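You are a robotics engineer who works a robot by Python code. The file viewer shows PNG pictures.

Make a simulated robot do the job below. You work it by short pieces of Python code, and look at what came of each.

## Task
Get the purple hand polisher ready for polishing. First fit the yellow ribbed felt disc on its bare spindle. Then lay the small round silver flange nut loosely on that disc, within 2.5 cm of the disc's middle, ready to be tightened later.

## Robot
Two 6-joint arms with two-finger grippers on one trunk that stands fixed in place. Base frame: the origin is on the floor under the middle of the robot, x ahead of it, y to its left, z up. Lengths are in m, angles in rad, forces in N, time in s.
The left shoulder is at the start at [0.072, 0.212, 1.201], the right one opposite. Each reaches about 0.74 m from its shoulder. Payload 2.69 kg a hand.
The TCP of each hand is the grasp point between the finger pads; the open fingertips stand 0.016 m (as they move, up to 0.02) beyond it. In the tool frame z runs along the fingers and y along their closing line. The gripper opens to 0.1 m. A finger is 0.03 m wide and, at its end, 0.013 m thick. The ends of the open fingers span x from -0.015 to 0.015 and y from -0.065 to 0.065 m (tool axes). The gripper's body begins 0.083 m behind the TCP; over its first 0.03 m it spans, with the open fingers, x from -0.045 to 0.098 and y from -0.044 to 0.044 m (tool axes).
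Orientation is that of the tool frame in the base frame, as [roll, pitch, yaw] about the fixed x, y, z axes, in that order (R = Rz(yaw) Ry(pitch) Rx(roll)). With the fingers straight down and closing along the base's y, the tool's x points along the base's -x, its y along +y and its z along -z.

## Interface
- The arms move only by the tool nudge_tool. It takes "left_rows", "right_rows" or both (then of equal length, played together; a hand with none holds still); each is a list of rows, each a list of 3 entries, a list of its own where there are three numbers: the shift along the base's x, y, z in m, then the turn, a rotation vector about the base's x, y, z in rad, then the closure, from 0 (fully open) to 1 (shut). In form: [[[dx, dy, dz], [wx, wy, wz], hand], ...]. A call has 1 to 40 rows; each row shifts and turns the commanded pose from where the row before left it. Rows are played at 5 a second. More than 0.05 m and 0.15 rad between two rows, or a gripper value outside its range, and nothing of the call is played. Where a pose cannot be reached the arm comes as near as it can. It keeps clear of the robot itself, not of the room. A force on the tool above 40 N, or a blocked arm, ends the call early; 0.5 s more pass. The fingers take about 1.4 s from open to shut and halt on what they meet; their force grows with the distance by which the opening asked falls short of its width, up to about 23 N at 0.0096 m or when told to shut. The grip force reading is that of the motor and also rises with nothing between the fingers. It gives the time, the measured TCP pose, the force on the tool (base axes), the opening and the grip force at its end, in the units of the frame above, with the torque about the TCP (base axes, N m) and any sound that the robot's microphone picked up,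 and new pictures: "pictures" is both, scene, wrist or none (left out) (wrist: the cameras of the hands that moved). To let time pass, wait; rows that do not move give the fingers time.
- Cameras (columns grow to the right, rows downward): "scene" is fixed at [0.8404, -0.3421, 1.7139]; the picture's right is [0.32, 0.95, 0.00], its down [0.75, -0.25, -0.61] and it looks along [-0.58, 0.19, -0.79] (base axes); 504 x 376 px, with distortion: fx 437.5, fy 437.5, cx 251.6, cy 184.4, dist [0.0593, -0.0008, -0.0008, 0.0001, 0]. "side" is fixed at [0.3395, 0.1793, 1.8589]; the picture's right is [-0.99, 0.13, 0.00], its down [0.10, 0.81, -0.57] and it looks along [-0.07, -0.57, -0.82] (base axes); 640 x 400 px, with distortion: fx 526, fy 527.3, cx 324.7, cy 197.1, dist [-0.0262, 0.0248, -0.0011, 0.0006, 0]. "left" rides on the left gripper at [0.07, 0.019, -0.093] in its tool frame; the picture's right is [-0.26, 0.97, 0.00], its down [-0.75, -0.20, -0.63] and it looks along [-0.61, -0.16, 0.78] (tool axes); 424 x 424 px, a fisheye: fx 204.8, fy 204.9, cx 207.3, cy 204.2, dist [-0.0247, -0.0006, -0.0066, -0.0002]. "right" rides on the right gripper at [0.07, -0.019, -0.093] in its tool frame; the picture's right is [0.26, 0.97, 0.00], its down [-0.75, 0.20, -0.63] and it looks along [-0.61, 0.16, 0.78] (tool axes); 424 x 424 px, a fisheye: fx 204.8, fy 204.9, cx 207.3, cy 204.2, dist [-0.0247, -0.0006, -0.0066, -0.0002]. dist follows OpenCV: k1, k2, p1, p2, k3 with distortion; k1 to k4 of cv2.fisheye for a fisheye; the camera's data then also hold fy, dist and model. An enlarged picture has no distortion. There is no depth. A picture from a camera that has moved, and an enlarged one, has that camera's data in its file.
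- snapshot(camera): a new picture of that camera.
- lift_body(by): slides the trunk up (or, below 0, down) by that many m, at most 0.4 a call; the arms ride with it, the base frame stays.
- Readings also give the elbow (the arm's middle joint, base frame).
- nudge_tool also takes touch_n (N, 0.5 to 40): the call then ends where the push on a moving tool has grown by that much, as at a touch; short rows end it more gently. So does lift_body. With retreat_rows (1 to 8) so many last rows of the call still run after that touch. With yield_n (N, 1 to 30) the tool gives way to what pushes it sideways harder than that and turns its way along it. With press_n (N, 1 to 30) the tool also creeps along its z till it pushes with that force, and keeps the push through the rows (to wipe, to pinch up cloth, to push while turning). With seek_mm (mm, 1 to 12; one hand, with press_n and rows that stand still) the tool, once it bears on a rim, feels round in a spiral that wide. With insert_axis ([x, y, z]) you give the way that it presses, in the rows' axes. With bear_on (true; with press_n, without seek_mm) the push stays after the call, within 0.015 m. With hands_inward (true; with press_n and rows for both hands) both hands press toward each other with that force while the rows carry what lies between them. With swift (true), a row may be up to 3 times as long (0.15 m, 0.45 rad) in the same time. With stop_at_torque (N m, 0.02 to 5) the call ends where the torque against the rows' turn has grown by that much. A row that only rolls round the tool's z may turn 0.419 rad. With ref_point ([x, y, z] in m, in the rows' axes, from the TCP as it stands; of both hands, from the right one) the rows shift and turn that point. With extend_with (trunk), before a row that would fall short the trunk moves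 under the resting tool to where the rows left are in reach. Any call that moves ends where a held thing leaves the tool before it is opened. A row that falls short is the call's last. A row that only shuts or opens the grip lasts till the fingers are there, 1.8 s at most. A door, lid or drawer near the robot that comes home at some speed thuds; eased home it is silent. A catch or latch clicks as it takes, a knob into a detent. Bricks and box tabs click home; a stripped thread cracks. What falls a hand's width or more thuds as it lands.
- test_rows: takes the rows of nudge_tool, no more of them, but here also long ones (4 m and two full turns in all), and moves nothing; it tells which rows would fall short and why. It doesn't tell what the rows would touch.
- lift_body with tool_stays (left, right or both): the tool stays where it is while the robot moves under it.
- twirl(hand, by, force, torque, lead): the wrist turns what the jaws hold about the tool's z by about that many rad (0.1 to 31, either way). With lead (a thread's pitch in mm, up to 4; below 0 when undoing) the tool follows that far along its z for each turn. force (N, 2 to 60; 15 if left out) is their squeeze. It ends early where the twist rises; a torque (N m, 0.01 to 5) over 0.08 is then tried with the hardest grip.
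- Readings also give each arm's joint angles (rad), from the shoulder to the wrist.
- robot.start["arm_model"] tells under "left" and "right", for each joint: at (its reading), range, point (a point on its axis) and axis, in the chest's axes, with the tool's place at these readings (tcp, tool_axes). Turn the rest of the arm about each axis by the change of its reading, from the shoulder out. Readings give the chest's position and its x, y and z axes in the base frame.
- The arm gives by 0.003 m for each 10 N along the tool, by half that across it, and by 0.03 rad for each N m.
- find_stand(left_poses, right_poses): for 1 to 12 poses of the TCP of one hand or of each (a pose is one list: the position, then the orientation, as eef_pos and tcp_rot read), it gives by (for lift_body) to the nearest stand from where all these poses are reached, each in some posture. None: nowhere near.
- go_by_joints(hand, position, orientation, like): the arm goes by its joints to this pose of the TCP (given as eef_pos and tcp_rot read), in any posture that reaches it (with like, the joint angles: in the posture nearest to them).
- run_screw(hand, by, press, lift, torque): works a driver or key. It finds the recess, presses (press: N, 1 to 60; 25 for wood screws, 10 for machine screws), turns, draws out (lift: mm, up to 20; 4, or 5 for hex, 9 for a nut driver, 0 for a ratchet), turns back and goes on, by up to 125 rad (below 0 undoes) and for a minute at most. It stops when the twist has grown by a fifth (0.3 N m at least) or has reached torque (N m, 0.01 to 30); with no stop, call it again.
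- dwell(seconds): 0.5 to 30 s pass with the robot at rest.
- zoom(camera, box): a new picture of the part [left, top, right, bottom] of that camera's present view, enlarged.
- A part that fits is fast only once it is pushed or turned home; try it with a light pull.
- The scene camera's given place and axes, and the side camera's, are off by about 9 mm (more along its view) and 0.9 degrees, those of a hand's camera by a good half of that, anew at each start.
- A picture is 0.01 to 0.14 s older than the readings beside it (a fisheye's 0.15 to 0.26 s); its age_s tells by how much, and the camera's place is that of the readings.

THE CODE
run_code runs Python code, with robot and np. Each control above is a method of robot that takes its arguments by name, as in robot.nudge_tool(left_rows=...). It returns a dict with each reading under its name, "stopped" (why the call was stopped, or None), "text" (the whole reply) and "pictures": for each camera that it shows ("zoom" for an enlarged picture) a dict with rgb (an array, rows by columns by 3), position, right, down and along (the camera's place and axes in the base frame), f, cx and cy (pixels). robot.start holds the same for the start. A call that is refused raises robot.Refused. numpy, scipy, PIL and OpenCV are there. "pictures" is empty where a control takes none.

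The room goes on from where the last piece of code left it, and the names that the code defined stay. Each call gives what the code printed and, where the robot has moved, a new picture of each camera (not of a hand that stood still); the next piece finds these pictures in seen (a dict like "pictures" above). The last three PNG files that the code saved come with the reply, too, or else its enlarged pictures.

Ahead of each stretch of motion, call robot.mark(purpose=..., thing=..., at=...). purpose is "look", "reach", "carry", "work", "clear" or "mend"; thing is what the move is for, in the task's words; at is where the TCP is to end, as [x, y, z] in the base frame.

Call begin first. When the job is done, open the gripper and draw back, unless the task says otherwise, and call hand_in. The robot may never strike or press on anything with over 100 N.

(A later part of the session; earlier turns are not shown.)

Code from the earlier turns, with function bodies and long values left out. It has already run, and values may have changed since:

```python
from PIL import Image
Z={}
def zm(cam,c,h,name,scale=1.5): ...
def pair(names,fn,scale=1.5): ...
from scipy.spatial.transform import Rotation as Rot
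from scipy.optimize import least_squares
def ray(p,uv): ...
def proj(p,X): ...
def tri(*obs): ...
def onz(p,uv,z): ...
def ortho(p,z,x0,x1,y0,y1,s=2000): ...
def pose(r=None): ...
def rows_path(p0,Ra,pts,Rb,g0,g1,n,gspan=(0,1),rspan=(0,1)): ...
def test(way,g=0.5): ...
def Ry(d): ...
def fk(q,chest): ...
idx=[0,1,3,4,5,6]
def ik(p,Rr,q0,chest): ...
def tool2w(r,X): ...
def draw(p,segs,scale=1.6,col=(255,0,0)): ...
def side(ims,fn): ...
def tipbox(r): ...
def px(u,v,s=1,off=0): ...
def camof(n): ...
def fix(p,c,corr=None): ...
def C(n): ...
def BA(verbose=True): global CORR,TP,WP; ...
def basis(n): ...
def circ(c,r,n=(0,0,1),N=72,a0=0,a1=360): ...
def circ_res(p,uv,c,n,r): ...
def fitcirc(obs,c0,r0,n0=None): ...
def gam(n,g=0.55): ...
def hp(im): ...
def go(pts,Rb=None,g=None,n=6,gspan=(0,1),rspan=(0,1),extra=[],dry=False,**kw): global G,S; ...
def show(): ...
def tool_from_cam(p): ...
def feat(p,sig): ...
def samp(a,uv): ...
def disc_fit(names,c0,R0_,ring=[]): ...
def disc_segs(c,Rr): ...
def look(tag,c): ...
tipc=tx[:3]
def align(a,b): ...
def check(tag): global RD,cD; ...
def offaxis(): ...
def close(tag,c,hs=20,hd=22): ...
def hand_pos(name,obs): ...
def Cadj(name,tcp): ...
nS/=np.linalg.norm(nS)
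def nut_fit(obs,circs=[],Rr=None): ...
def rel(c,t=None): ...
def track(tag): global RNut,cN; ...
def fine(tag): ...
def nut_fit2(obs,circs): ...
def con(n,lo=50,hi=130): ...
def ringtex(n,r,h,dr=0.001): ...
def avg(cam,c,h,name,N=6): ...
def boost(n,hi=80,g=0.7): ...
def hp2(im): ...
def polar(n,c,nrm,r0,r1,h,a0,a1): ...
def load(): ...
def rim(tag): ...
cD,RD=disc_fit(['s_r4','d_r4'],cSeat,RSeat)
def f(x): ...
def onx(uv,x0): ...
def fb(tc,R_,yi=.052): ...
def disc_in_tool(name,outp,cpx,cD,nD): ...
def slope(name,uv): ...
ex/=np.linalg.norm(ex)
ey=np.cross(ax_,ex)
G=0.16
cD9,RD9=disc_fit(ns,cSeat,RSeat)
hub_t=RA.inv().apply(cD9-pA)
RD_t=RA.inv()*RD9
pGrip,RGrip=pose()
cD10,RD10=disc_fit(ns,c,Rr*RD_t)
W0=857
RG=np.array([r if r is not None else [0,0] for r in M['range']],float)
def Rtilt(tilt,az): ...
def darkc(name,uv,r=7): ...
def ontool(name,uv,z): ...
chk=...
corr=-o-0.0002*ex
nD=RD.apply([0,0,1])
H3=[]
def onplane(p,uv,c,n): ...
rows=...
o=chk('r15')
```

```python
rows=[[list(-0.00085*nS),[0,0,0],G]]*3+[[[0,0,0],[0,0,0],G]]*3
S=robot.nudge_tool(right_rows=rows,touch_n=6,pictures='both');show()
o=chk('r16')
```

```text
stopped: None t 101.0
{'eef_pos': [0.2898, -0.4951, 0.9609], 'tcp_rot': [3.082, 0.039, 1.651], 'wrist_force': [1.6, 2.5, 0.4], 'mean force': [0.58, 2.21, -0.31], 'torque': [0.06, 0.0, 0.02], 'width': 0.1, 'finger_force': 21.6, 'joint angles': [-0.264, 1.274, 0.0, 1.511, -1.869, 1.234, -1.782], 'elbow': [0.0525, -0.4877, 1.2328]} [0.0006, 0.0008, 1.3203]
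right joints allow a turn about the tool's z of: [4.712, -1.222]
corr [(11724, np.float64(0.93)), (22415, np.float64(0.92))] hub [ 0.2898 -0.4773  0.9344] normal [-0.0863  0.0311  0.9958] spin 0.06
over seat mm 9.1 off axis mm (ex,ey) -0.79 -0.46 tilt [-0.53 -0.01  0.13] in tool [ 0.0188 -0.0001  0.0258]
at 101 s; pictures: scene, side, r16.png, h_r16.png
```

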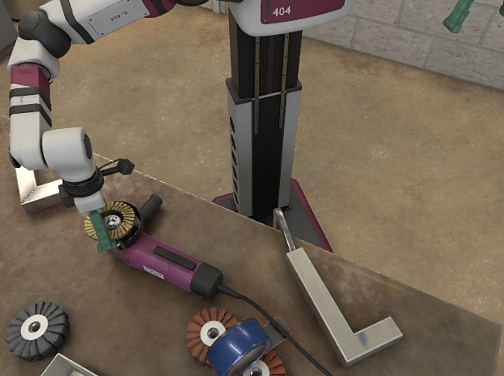

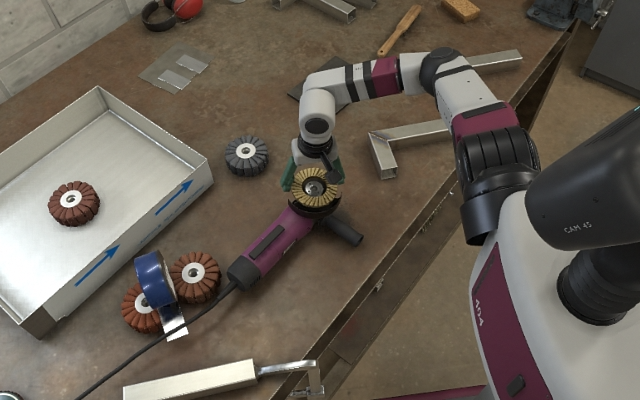

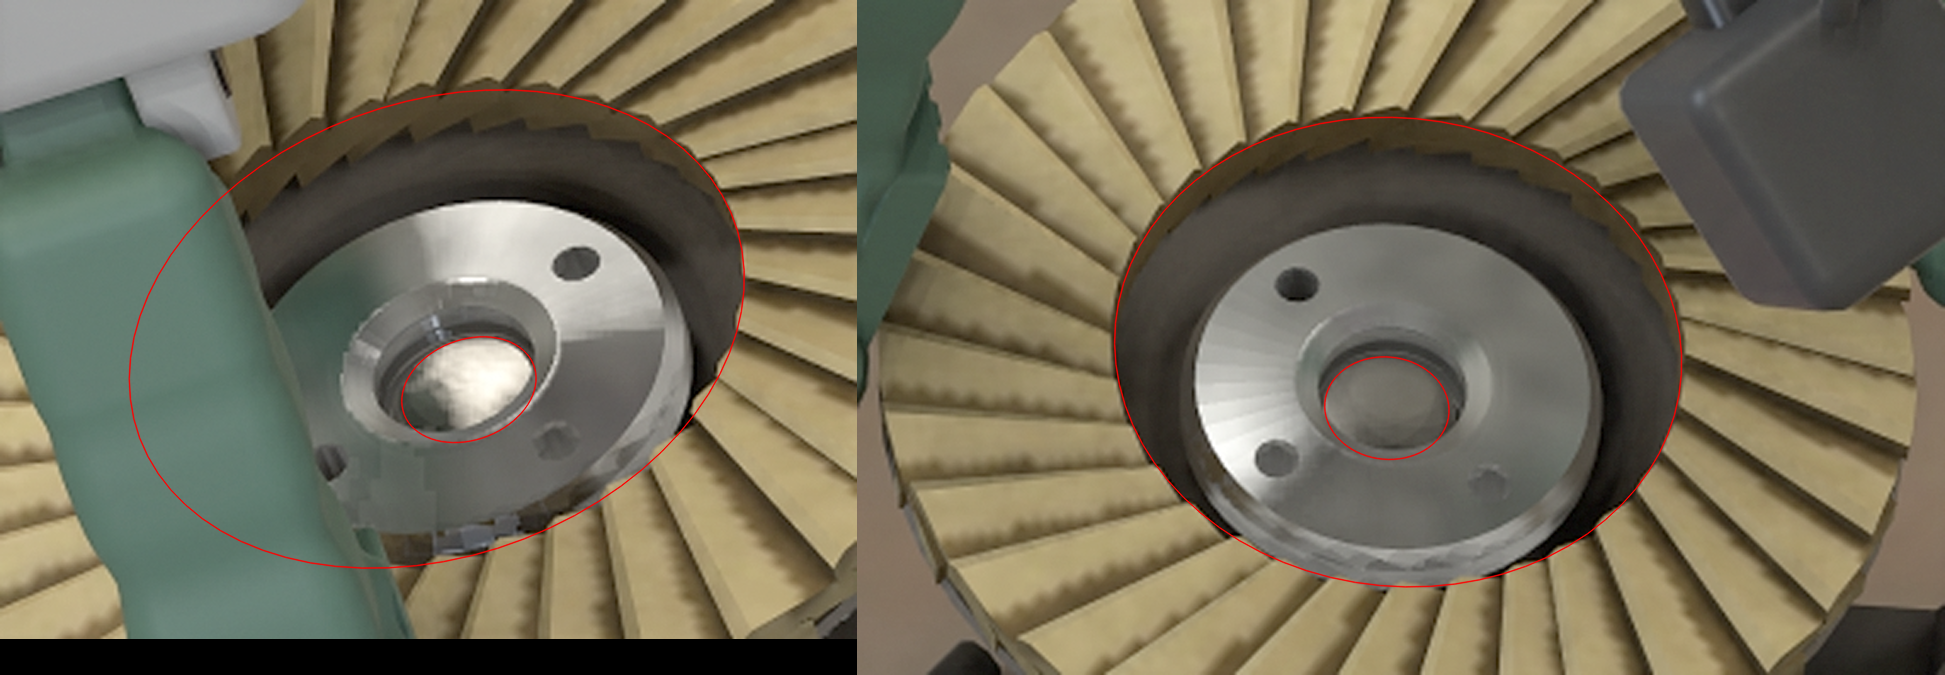

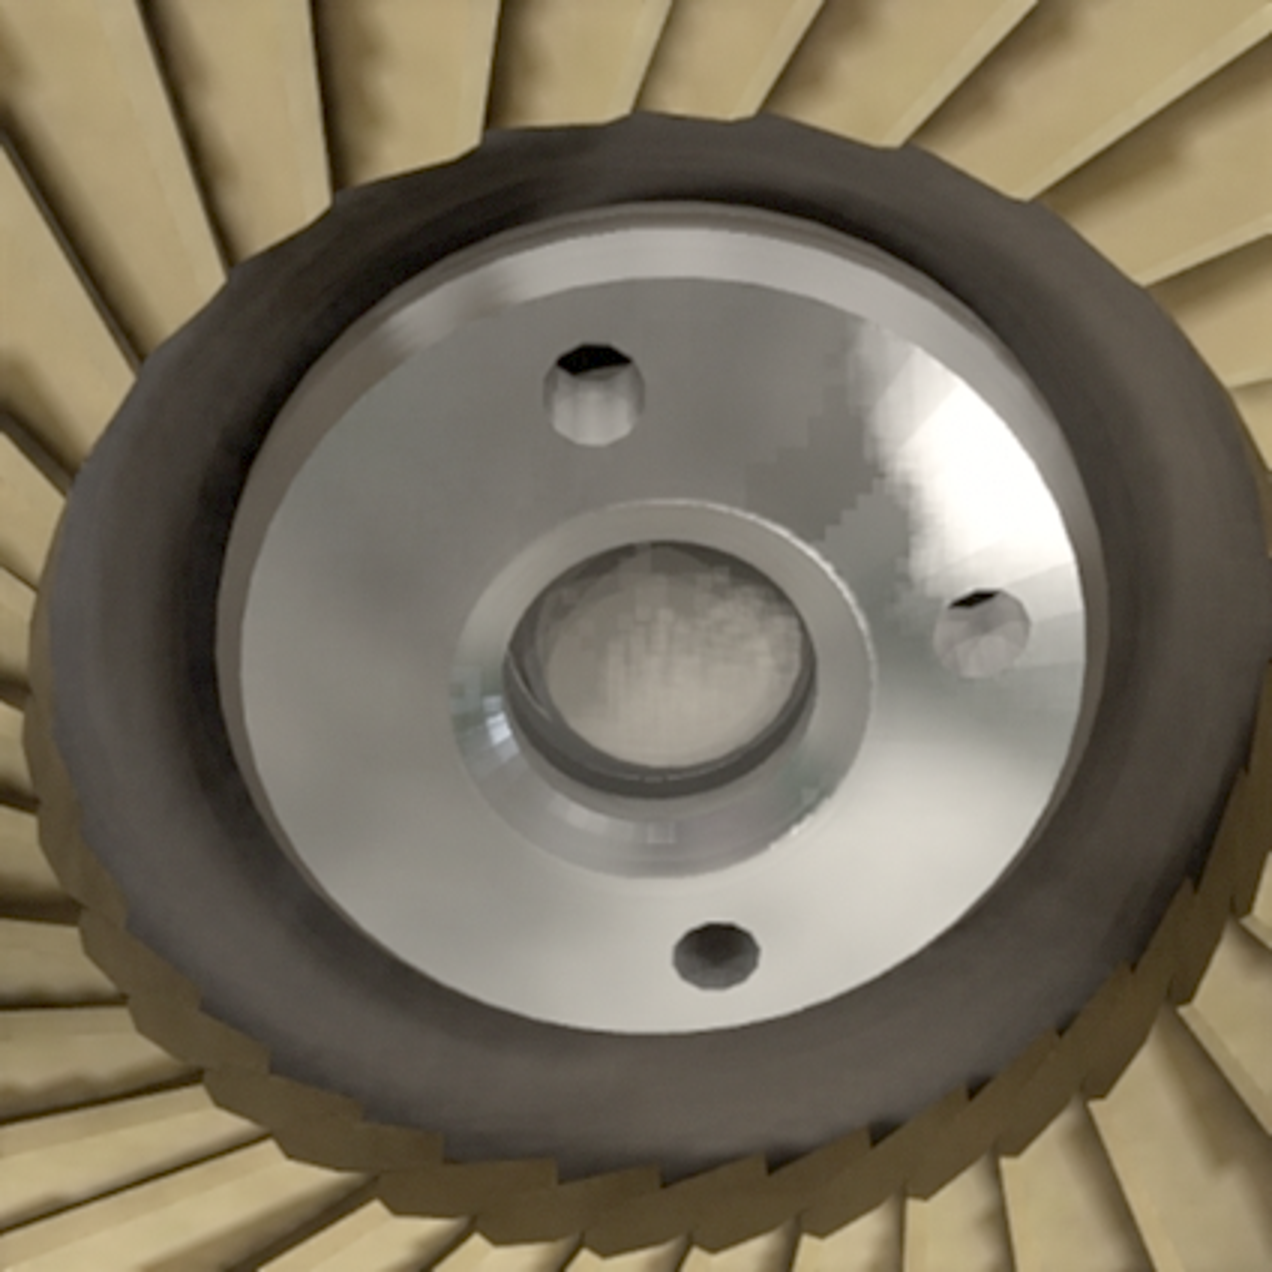

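```python
p0,Ra=pose();q0=np.array(S['right_joint angles']);chest=np.array(S['chest position'])
def Rtip(tilt,az,low):
    # fingers point to azimuth az, 'tilt' off the vertical; the tool direction at angle 'low' (deg, from +x toward +y of the tool) is downhill
    return Rtilt(tilt,az)*Rot.from_rotvec([0,0,np.radians(180-low)])
Rx_=Rtip(76,30,250);g_=Rx_.inv().apply([0,0,-1]);print('check low',np.degrees(np.arctan2(g_[1],g_[0]))%360)
print('spindle low side in tool',np.degrees(np.arctan2(*RGrip.inv().apply([nS[0],nS[1],0])[1::-1]))%360)
res=[]
for low in (225,240,255,270):
  for az in (0,15,30,45,60):
    for sh in ([0,0,0.07],[0.05,0,0.07],[0.1,0,0.07],[0.05,0.04,0.07],[0.1,0.04,0.07]):
        Rb=Rtip(77,az,low);q=q0.copy();ok=True;mm=9;dq=0
        for f_ in np.linspace(0.1,1,10):
            Rm=Rot.from_rotvec((Rb*Ra.inv()).as_rotvec()*f_)*Ra
            q2,e=ik(p0+np.array(sh)*[f_,f_,min(1,.4+f_)],Rm,q,chest);dq=max(dq,np.abs(q2-q).max());q=q2
            mm=min(mm,np.minimum(q-RG[:,0],RG[:,1]-q)[idx].min());ok&=e<1e-4
        if ok and mm>0.1:print(low,az,sh,q.round(2),'margin',mm.round(2),'step',dq.round(2),'turn',np.degrees((Rb*Ra.inv()).magnitude()).round(0))
```

```text
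check low 250.0
spindle low side in tool 288.32344774349343
225 30 [0.1, 0, 0.07] [-0.22  0.94  0.    0.98 -0.42  1.08 -2.81] margin 0.19 step 0.29 turn 78.0
225 30 [0.1, 0.04, 0.07] [-0.31  0.92  0.    1.23 -0.42  0.9  -2.8 ] margin 0.2 step 0.28 turn 78.0
225 45 [0.05, 0.04, 0.07] [-0.28  0.97  0.    1.   -0.49  1.33 -2.87] margin 0.14 step 0.31 turn 76.0
225 45 [0.1, 0.04, 0.07] [-0.08  0.92  0.    0.83 -0.61  1.37 -2.8 ] margin 0.2 step 0.29 turn 76.0
at 101 s; pictures: none, as the robot has not moved
```

```python
for low in (240,255,270,285):
  for az in (-60,-45,-30,-15,0,15,30):
    for sh in ([0.1,0,0.07],[0.15,0,0.08],[0.1,-0.06,0.07],[0.15,-0.06,0.08],[0.18,0.05,0.1],[0.08,-0.12,0.07]):
        Rb=Rtip(77,az,low);q=q0.copy();ok=True;mm=9;dq=0
        for f_ in np.linspace(0.1,1,10):
            Rm=Rot.from_rotvec((Rb*Ra.inv()).as_rotvec()*f_)*Ra
            q2,e=ik(p0+np.array(sh)*[f_,f_,min(1,.4+f_)],Rm,q,chest);dq=max(dq,np.abs(q2-q).max());q=q2
            mm=min(mm,np.minimum(q-RG[:,0],RG[:,1]-q)[idx].min());ok&=e<1e-4
            if not ok or mm<0.1:break
        if ok and mm>0.1:print(low,az,sh,q.round(2),'margin',mm.round(2),'step',dq.round(2),'turn',np.degrees((Rb*Ra.inv()).magnitude()).round(0))
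```

```text
240 -30 [0.08, -0.12, 0.07] [-0.45  1.05  0.    1.31 -1.58 -0.33 -1.36] margin 0.39 step 0.7 turn 94.0
240 0 [0.18, 0.05, 0.1] [-0.24  0.8   0.    1.58 -0.9   0.06 -2.5 ] margin 0.51 step 0.47 turn 81.0
240 15 [0.18, 0.05, 0.1] [-0.19  0.87  0.    1.42 -0.61  0.43 -2.79] margin 0.21 step 0.28 turn 77.0
240 30 [0.18, 0.05, 0.1] [-0.05  0.9   0.    1.12 -0.63  0.87 -2.84] margin 0.16 step 0.3 turn 75.0
255 0 [0.18, 0.05, 0.1] [-0.24  0.8   0.    1.58 -0.9   0.06 -2.76] margin 0.24 step 0.61 turn 76.0
270 -15 [0.1, -0.06, 0.07] [-0.46  1.13  0.    1.4  -2.11 -0.28 -1.38] margin 0.44 step 0.25 turn 75.0
270 -15 [0.15, -0.06, 0.08] [-0.28  1.11  0.    1.35 -2.22 -0.14 -1.31] margin 0.58 step 0.23 turn 75.0
at 101 s; pictures: none, as the robot has not moved
```

```python
for low in (240,245,250):
  for az in (15,22,30,38):
    for sh in ([0.12,0.03,0.08],[0.12,0.08,0.08],[0.16,0.03,0.08],[0.16,0.08,0.08],[0.2,0.05,0.08],[0.2,0.1,0.08]):
        Rb=Rtip(78,az,low);q=q0.copy();ok=True;mm=9;dq=0
        for f_ in np.linspace(0.1,1,10):
            Rm=Rot.from_rotvec((Rb*Ra.inv()).as_rotvec()*f_)*Ra
            q2,e=ik(p0+np.array(sh)*[f_,f_,min(1,.4+f_)],Rm,q,chest);dq=max(dq,np.abs(q2-q).max());q=q2
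            mm=min(mm,np.minimum(q-RG[:,0],RG[:,1]-q)[idx].min());ok&=e<1e-4
            if not ok or mm<0.08:break
        if ok and mm>0.08:print(low,az,sh,q.round(2),'margin',mm.round(2),'step',dq.round(2),'turn',np.degrees((Rb*Ra.inv()).magnitude()).round(0))
```

```text
240 15 [0.16, 0.08, 0.08] [-0.26  0.77  0.    1.52 -0.62  0.38 -2.88] margin 0.12 step 0.24 turn 78.0
240 15 [0.2, 0.05, 0.08] [-0.09  0.78  0.    1.27 -0.64  0.5  -2.85] margin 0.15 step 0.23 turn 78.0
240 15 [0.2, 0.1, 0.08] [-0.12  0.71  0.    1.43 -0.85  0.38 -2.7 ] margin 0.3 step 0.26 turn 78.0
240 22 [0.16, 0.08, 0.08] [-0.22  0.81  0.    1.41 -0.61  0.57 -2.89] margin 0.11 step 0.25 turn 77.0
240 22 [0.2, 0.05, 0.08] [-0.03  0.81  0.    1.14 -0.65  0.7  -2.87] margin 0.13 step 0.24 turn 77.0
240 22 [0.2, 0.1, 0.08] [-0.08  0.74  0.    1.33 -0.79  0.56 -2.76] margin 0.24 step 0.23 turn 77.0
240 30 [0.16, 0.08, 0.08] [-0.15  0.83  0.    1.26 -0.63  0.79 -2.9 ] margin 0.1 step 0.26 turn 76.0
240 30 [0.2, 0.05, 0.08] [ 0.06  0.83  0.    0.94 -0.68  0.95 -2.91] margin 0.1 step 0.25 turn 76.0
240 30 [0.2, 0.1, 0.08] [-0.01  0.77  0.    1.19 -0.77  0.78 -2.81] margin 0.19 step 0.24 turn 76.0
240 38 [0.16, 0.08, 0.08] [-0.05  0.85  0.    1.08 -0.67  1.03 -2.92] margin 0.08 step 0.27 turn 76.0
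240 38 [0.2, 0.1, 0.08] [ 0.08  0.79  0.    1.01 -0.79  1.01 -2.86] margin 0.14 step 0.25 turn 76.0
245 15 [0.2, 0.1, 0.08] [-0.12  0.71  0.    1.43 -0.85  0.38 -2.78] margin 0.22 step 0.28 turn 77.0
245 22 [0.2, 0.1, 0.08] [-0.08  0.74  0.    1.33 -0.79  0.56 -2.85] margin 0.15 step 0.22 turn 76.0
245 30 [0.2, 0.1, 0.08] [-0.01  0.77  0.    1.19 -0.77  0.78 -2.9 ] margin 0.1 step 0.23 turn 76.0
250 15 [0.2, 0.1, 0.08] [-0.12  0.71  0.    1.43 -0.85  0.38 -2.87] margin 0.13 step 0.29 turn 76.0
at 101 s; pictures: none, as the robot has not moved
```

```python
p0,Ra=pose();pT_=p0+[0.2,0.1,0.08]
robot.mark(purpose='mend',thing='yellow felt disc with the silver flange nut',at=list(pT_.round(3)))
def Rdisc(tilt,az=22,low=245):
    R1=Rtip(tilt,az,low);n1=-R1.apply([0,0,1]);n2=(R1*RD_t).apply([0,0,1]);return align(n2,n1)*R1 if isinstance(align(n2,n1),Rot) else None
Rb=Rdisc(69);print((Rb*RD_t).apply([0,0,1]))
pre=[[list(0.003*nS+0.0009*ex),[0,0,0],G],[list(0.005*nS),[0,0,0],G],[list(0.008*nS),[0,0,0],G]]
p1=p0+0.016*nS+0.0009*ex
rows=pre+rows_path(p1,Ra,[p1+0.06*nS,pT_+[-0.1,-0.05,0.005],pT_],Rb,G,G,14,rspan=(0.06,1))+[[[0,0,0],[0,0,0],G]]*3
def clear(rows,p0,Ra):
    pp,Rp=p0.copy(),Ra;out=[]
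    for r in rows:
        pp=pp+r[0];Rp=Rot.from_rotvec(r[1])*Rp;c=pp+Rp.apply(hub_t);n_=(Rp*RD_t).apply([0,0,1])
        X=np.vstack([circ(c+n_*0.006,0.05,n_),circ(c-n_*0.0035,0.022,n_),pp+Rp.apply([[sx*.017,sy*.068,.02] for sx in(1,-1) for sy in (1,-1)]+[[x_,sy*.046,-.085] for x_ in(-.045,.098) for sy in (1,-1)])])
        g_=(Rp*RD_t).inv().apply([0,0,-1]);gt=Rp.inv().apply([0,0,-1])
        out.append((round(X[:,2].min(),3),int(np.degrees(np.arccos(n_[2]))),int(np.degrees(np.arctan2(gt[1],gt[0]))%360)))
    print([tuple(map(float,o_)) for o_ in out]);print('max turn',max(np.linalg.norm(r[1]) for r in rows),'max step',max(np.linalg.norm(r[0]) for r in rows))
    t_=robot.test_rows(right_rows=rows)['text'].split('\nat ')[0];print(t_);return t_.startswith('every row')
okk=clear(rows,p0,Ra)
sc_=fix(robot.start['pictures']['scene'],'scene');sd_=fix(robot.start['pictures']['side'],'side')
print('tray corner',tri((sc_,np.array([58,353.])),(sd_,np.array([207,160.]))))
```

```text
[-0.8656 -0.3497  0.3584]
[(0.933, 5.0, 303.0), (0.938, 5.0, 303.0), (0.946, 5.0, 303.0), (0.953, 5.0, 303.0), (0.965, 5.0, 291.0), (0.977, 9.0, 269.0), (0.984, 15.0, 259.0), (0.986, 21.0, 255.0), (0.985, 27.0, 252.0), (0.983, 34.0, 250.0), (0.98, 41.0, 248.0), (0.978, 47.0, 247.0), (0.975, 53.0, 246.0), (0.973, 59.0, 246.0), (0.971, 63.0, 245.0), (0.97, 67.0, 245.0), (0.97, 68.0, 244.0), (0.97, 68.0, 244.0), (0.97, 68.0, 244.0), (0.97, 68.0, 244.0)]
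max turn 0.11936494143452743 max step 0.02475588903350258
every row is in reach
tray corner (array([ 0.5222, -0.5956,  0.931 ]), [0.0013, 0.0013])
at 101 s; pictures: scene, side
```

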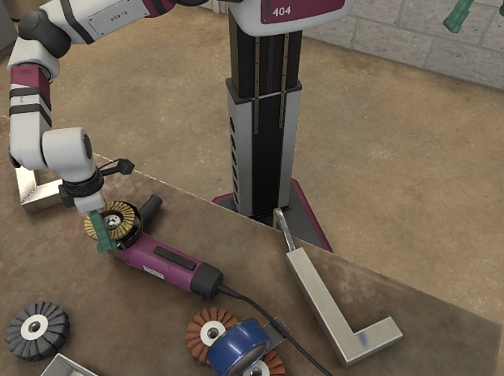

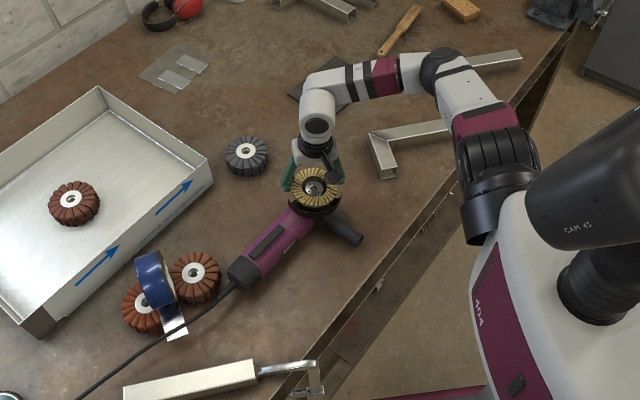

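```python
S=robot.nudge_tool(right_rows=rows,pictures='both');show()
def hcam(tag):
    p=zm('right',(218,165),90,'r_'+tag);Image.fromarray((255*(p['rgb']/255.)**.6).astype(np.uint8)).resize((1272,1272),Image.BICUBIC).save('h_'+tag+'.png')
    Rr=pose()[1];gt=Rr.inv().apply([0,0,-1]);print('tilt',np.degrees(np.arccos((Rr*RD_t).apply([0,0,1])[2])).round(1),'low',(np.degrees(np.arctan2(gt[1],gt[0]))%360).round(0))
hcam('r17')
```

```text
stopped: None t 105.4
{'eef_pos': [0.4904, -0.3961, 1.0394], 'tcp_rot': [1.992, -0.401, 1.778], 'wrist_force': [-0.2, 0.3, -1.0], 'mean force': [-0.16, -0.07, -1.44], 'torque': [-0.01, -0.01, -0.03], 'width': 0.1, 'finger_force': 21.6, 'joint angles': [-0.07, 0.85, 0.0, 1.379, -1.127, 0.559, -2.442], 'elbow': [0.0781, -0.4323, 1.131]} [-0.0005, -0.0003, 1.32]
right joints allow a turn about the tool's z of: [5.411, -0.524]
tilt 69.2 low 245.0
at 105 s; pictures: scene, right, side, h_r17.png
```

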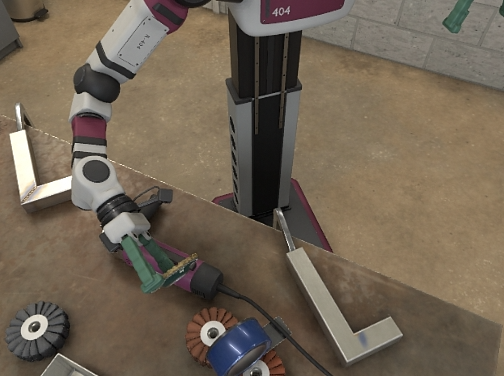

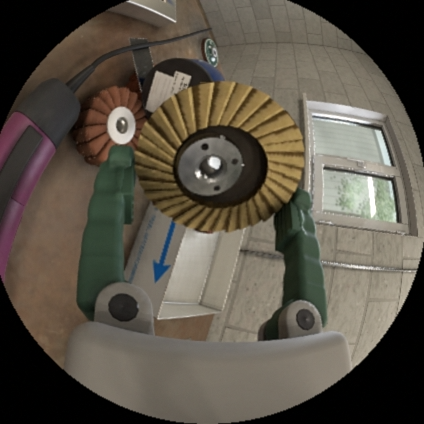

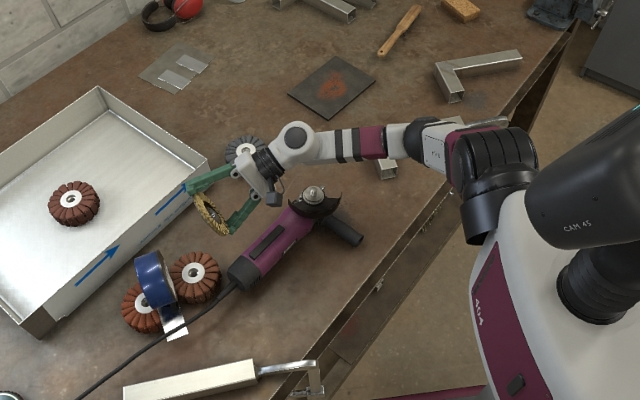

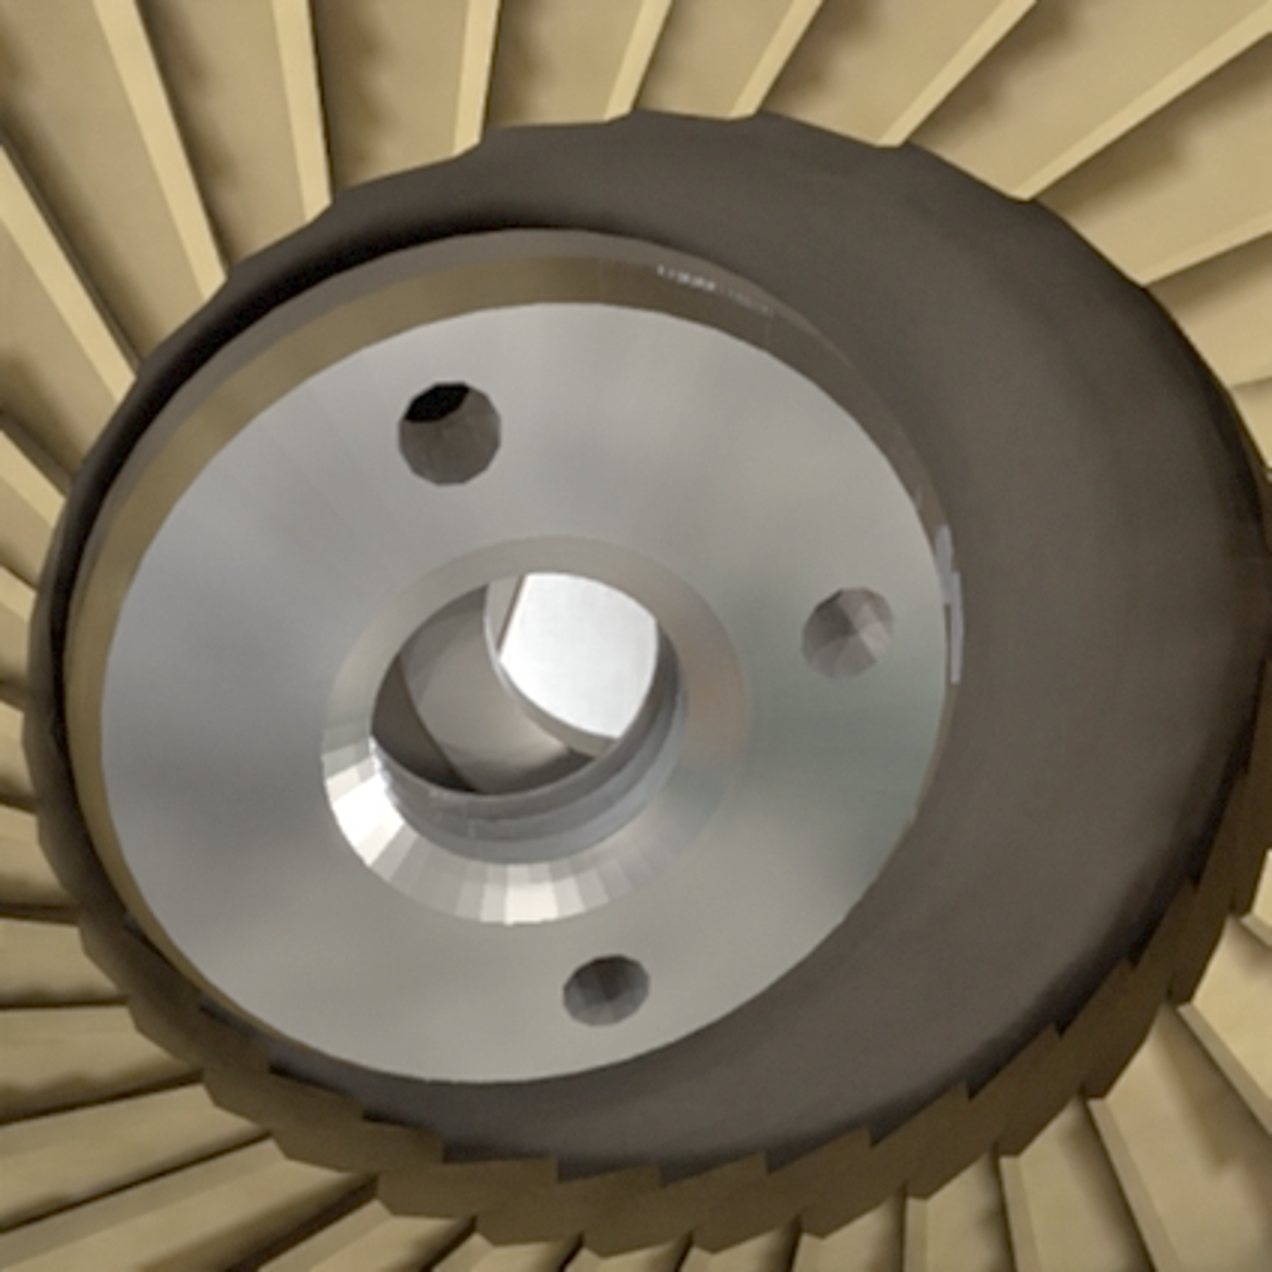

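```python
def nut_hand(name,holes,rimp,chp,x0):
    pc=C(name);t_,R_=tool_from_cam(Z[name]);q=dict(pc)
    q['position']=R_.inv().apply(pc['position']-t_)
    for k in ('right','down','along'): q[k]=R_.inv().apply(pc[k])
    def f(x):
        c=x[:3];Rn_=Rot.from_rotvec([x[3],x[4],0]);n=Rn_.apply([0,0,1]);r=[]
        for k,h in enumerate(holes):
            a=x[5]+k*np.pi/2;r+=list((proj(q,c+Rn_.apply([RH*np.cos(a),RH*np.sin(a),0]))[0]-px(*h,3))*1.2e-4)
        r+=[circ_res(q,px(*u,3),c,n,x[6] if len(x)>6 else RR) for u in rimp]+[circ_res(q,px(*u,3),c,n,x[7] if len(x)>6 else RC) for u in chp]
        return np.array(r)
    s=least_squares(f,x0,x_scale=[.001]*3+[.02]*3+[.001]*(len(x0)-6));print(name,s.x.round(4),'rms mm',(np.sqrt((s.fun**2).mean())*1000).round(2));return s.x
RH=0.0146
x14=nut_hand('r_r14',[(587,396),(974,632),(711,958)],[(235,700),(300,480),(450,330),(660,278),(880,325),(1030,470),(1076,640),(1020,850),(850,990),(650,1036),(430,985),(290,860)],[(446,690),(500,570),(660,498),(810,560),(868,680),(800,820),(640,880),(500,815)],[.0186,-.0008,.0165,0,0,-.5,.0188,.0093])
RR,RC=x14[6:]
x17=nut_hand('r_r17',[(450,434),(848,632),(606,990)],[(102,720),(165,520),(330,365),(570,302),(780,360),(905,490),(947,660),(885,870),(710,1025),(470,1081),(270,1020),(140,880)],[(322,750),(390,605),(560,534),(700,590),(750,700),(690,845),(520,924),(385,875)],[.0165,-.006,.0135,0,0,-.5])
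d=x17[:3]-x14[:3];print('shift of top centre mm',(d*1000).round(2),'dir',np.degrees(np.arctan2(d[1],d[0]))%360)
n14=Rot.from_rotvec([*x14[3:5],0]).apply([0,0,-1]);n17=Rot.from_rotvec([*x17[3:5],0]).apply([0,0,-1]);print('tilt rel deg',np.degrees(np.arccos(n14@n17)),n17-n14)
```

```text
r_r14 [ 0.0181 -0.0005  0.0176 -0.0164  0.0034 -0.5015  0.0192  0.0096] rms mm 0.12
r_r17 [ 0.0166 -0.0058  0.0143  0.1484 -0.0554 -0.5249] rms mm 0.17
shift of top centre mm [-1.49 -5.32 -3.27] dir 254.31666732469893
tilt rel deg 10.028765218756478 [0.0586 0.1642 0.0124]
at 105 s; pictures: none, as the robot has not moved
```

```python
robot.mark(purpose='mend',thing='yellow felt disc',at=list(pGrip.round(4)))
dN=RGrip.apply([np.cos(np.radians(254)),np.sin(np.radians(254)),0]);dN-=(dN@nS)*nS;dN/=np.linalg.norm(dN);axN=np.cross(nS,dN);print('nut side',dN)
B9=cD9-0.002*RD9.apply([0,0,1])
def tool_for(h,alpha):
    RDt=Rot.from_rotvec(axN*np.radians(alpha))*RD9;n=RDt.apply([0,0,1]);Rt_=RDt*RD_t.inv()
    return B9+h*nS+0.002*n-Rt_.apply(hub_t),Rt_
pE,RE=tool_for(0.0225,8);print(pE,RE.as_euler('xyz'))
p0,Ra=pose()
rows=rows_path(p0,Ra,[p0+[-0.1,-0.05,0.005],pE+0.055*nS,pE],RE,G,G,17,rspan=(0,0.92))+[[[0,0,0],[0,0,0],G]]*2
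if clear(rows,p0,Ra):
    S=robot.nudge_tool(right_rows=rows,pictures='both');show()
    def chk2(tag):
        global cD,RD
        p_,Rr=pose();c=p_+Rr.apply(hub_t)
        ns=close(tag,c+0.013*nS,28,30);cD,RD=disc_fit(ns,c,Rr*RD_t);n=RD.apply([0,0,1])
        d=cD-0.002*n-B9;h=d@nS;o=d-h*nS;w=np.degrees((RD*RD9.inv()).as_rotvec())
        print('bore over seat mm',round(h*1000,1),'off axis mm (dN,axN)',round(o@dN*1000,2),round(o@axN*1000,2),'alpha',round(w@axN,2),'cross',round(w@dN,2),'spin',round(w@nS,2),'in tool',Rr.inv().apply(cD-p_).round(4))
        side([draw(gam(k,.7),disc_segs(cD,RD)[:1]+[circ(tipc,0.006,nS)],1.7) for k in ns],tag+'.png');hcam(tag)
        return o,h
    o,h=chk2('r18')
```

```text
nut side [-0.9346 -0.3484 -0.0712]
[ 0.2858 -0.4949  0.972 ] [ 2.9448 -0.0042  1.6498]
[(0.968, 67.0, 245.0), (0.969, 65.0, 245.0), (0.97, 62.0, 246.0), (0.971, 58.0, 246.0), (0.972, 54.0, 247.0), (0.973, 50.0, 248.0), (0.975, 45.0, 249.0), (0.976, 40.0, 250.0), (0.976, 35.0, 251.0), (0.976, 30.0, 253.0), (0.975, 25.0, 255.0), (0.973, 21.0, 257.0), (0.968, 17.0, 261.0), (0.962, 14.0, 265.0), (0.954, 12.0, 268.0), (0.945, 12.0, 268.0), (0.939, 12.0, 268.0), (0.939, 12.0, 268.0), (0.939, 12.0, 268.0)]
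max turn 0.08865529497249079 max step 0.020625763434969118
every row is in reach
stopped: None t 109.2
{'eef_pos': [0.2842, -0.4944, 0.9716], 'tcp_rot': [2.942, -0.006, 1.644], 'wrist_force': [-0.4, 0.3, -1.1], 'mean force': [-0.08, -0.12, -0.81], 'torque': [-0.02, -0.03, -0.01], 'width': 0.1, 'finger_force': 21.9, 'joint angles': [-0.45, 1.391, 0.0, 1.557, -1.648, 0.949, -1.836], 'elbow': [0.0278, -0.4947, 1.2703]} [-0.0006, -0.0004, 1.32]
right joints allow a turn about the tool's z of: [4.712, -1.047]
corr [(13300, np.float64(0.89)), (23853, np.float64(0.92))] hub [ 0.2871 -0.4758  0.9477] normal [-0.2143 -0.0262  0.9764] spin 0.052
bore over seat mm 22.7 off axis mm (dN,axN) 1.39 -0.98 alpha 7.94 cross -0.03 spin -0.47 in tool [ 0.0182 -0.0006  0.0244]
tilt 12.7 low 268.0
at 109 s; pictures: scene, right, side, r18.png, h_r18.png
```

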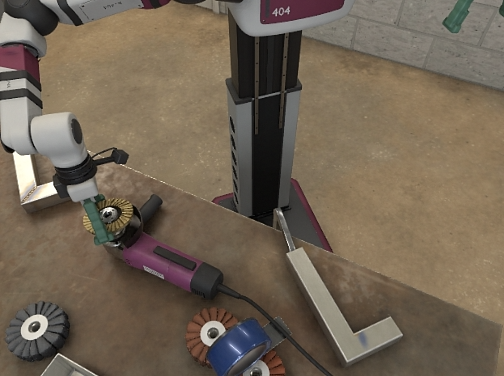

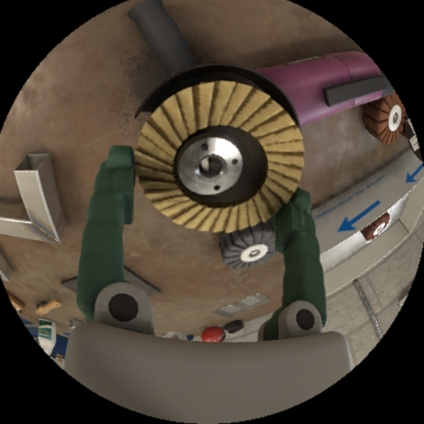

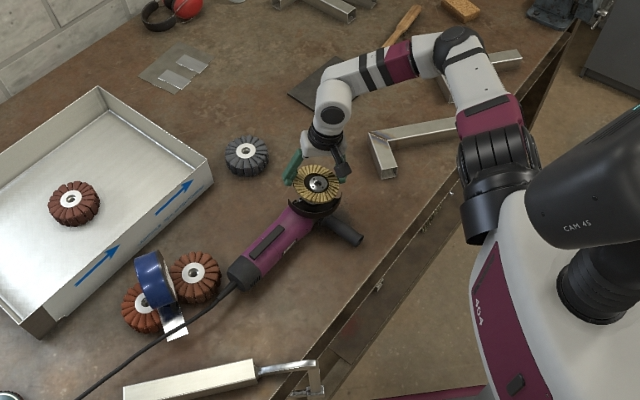

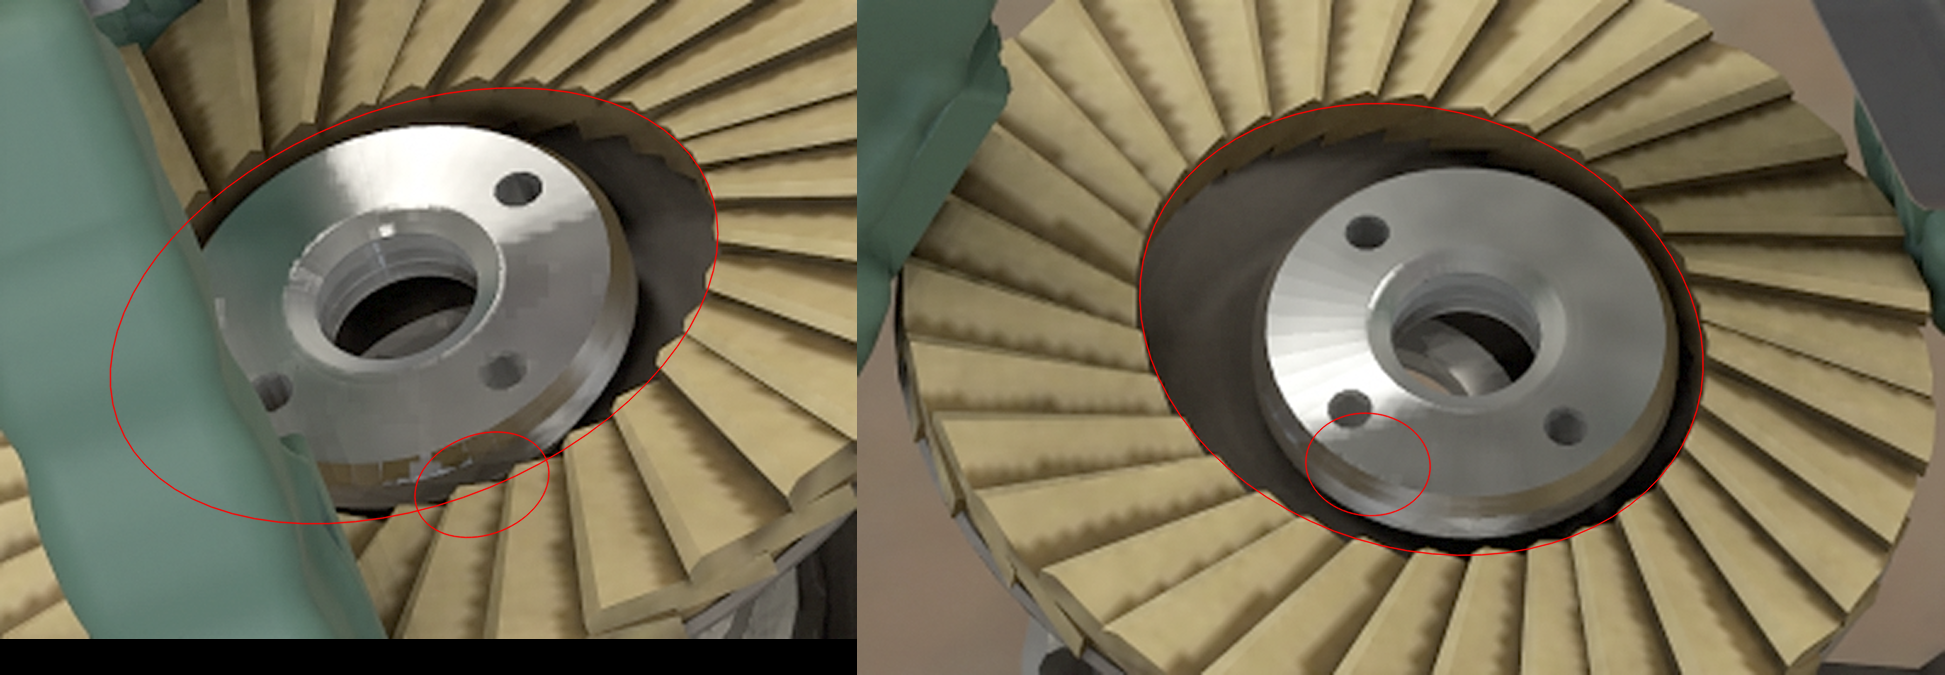

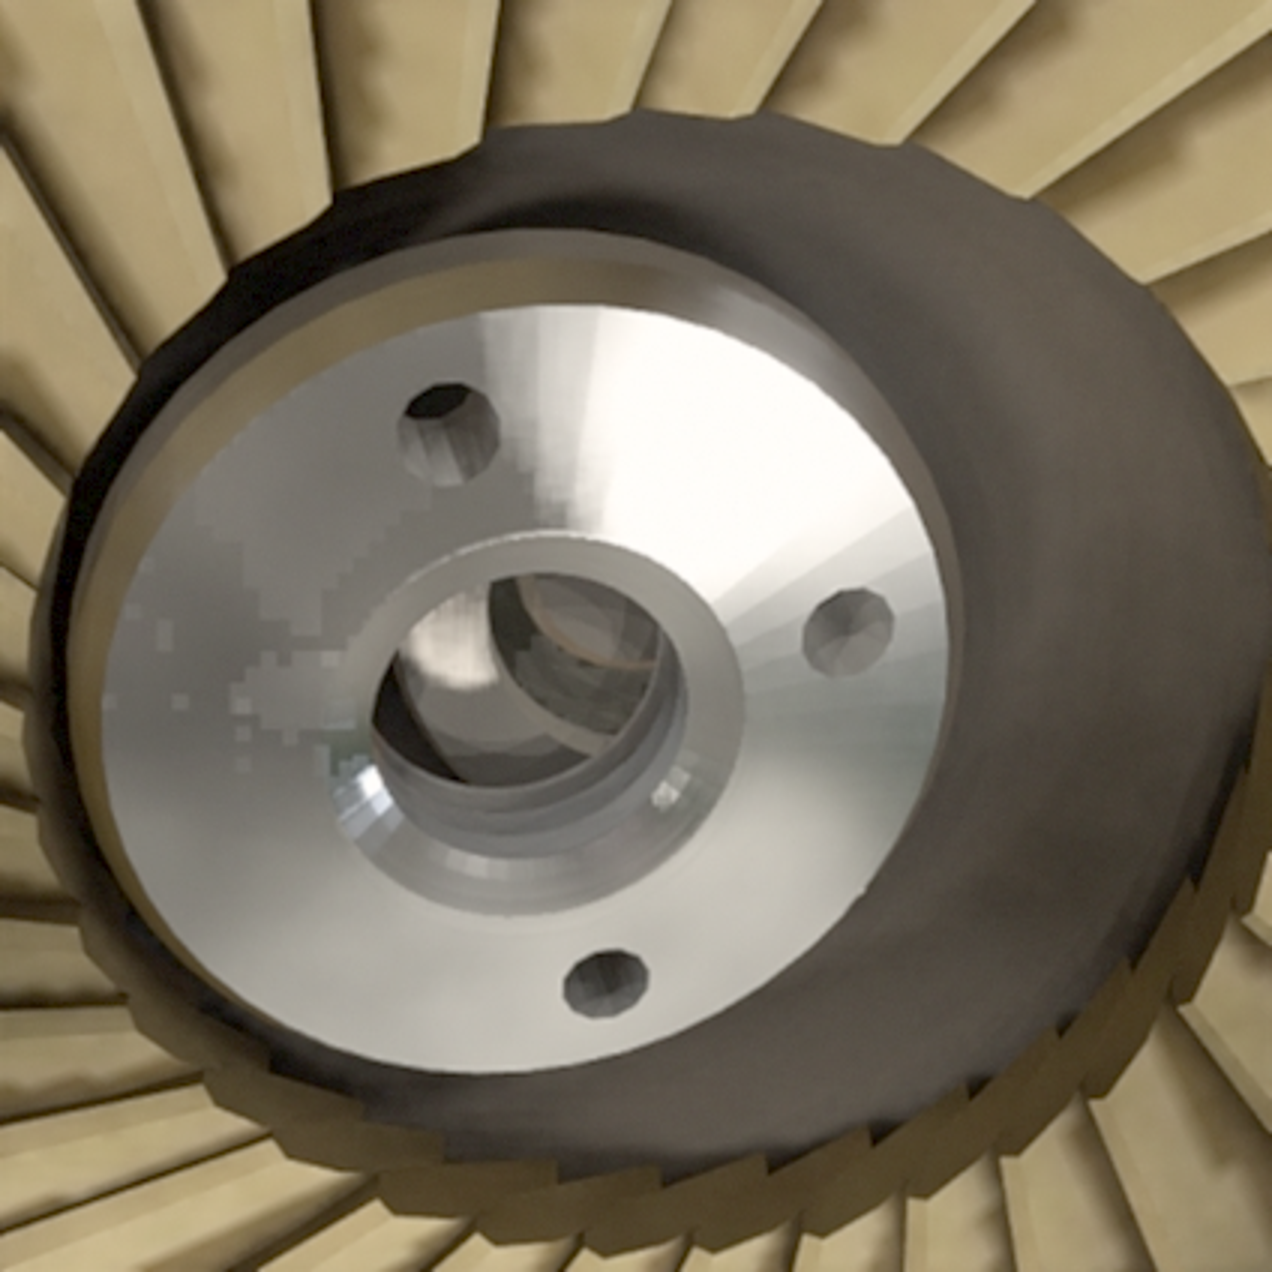

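```python
rows=[[list(-o*0.6-0.0012*nS),[0,0,0],G],[list(-o*0.4-0.0018*nS),[0,0,0],G],[list(-0.0011*nS),[0,0,0],G]]+[[[0,0,0],[0,0,0],G]]*2
S=robot.nudge_tool(right_rows=rows,touch_n=3,pictures='none');show()
o,h=chk2('r19')
```

```text
stopped: None t 110.4
{'eef_pos': [0.2878, -0.4945, 0.9664], 'tcp_rot': [2.942, -0.006, 1.644], 'wrist_force': [0.5, 0.5, -0.6], 'mean force': [0.02, -0.01, -1.01], 'torque': [-0.04, 0.01, 0.01], 'width': 0.1, 'finger_force': 21.9, 'joint angles': [-0.424, 1.361, 0.0, 1.538, -1.674, 0.97, -1.845], 'elbow': [0.0296, -0.4907, 1.2612]} [-0.0007, -0.0005, 1.32]
right joints allow a turn about the tool's z of: [4.712, -1.047]
corr [(13221, np.float64(0.89)), (23950, np.float64(0.92))] hub [ 0.2897 -0.4765  0.9428] normal [-0.2158 -0.0246  0.9761] spin 0.051
bore over seat mm 17.5 off axis mm (dN,axN) -0.43 0.29 alpha 7.99 cross 0.08 spin -0.5 in tool [ 0.0177 -0.0015  0.0239]
tilt 12.7 low 268.0
at 110 s; pictures: scene, right, side, r19.png, h_r19.png
```

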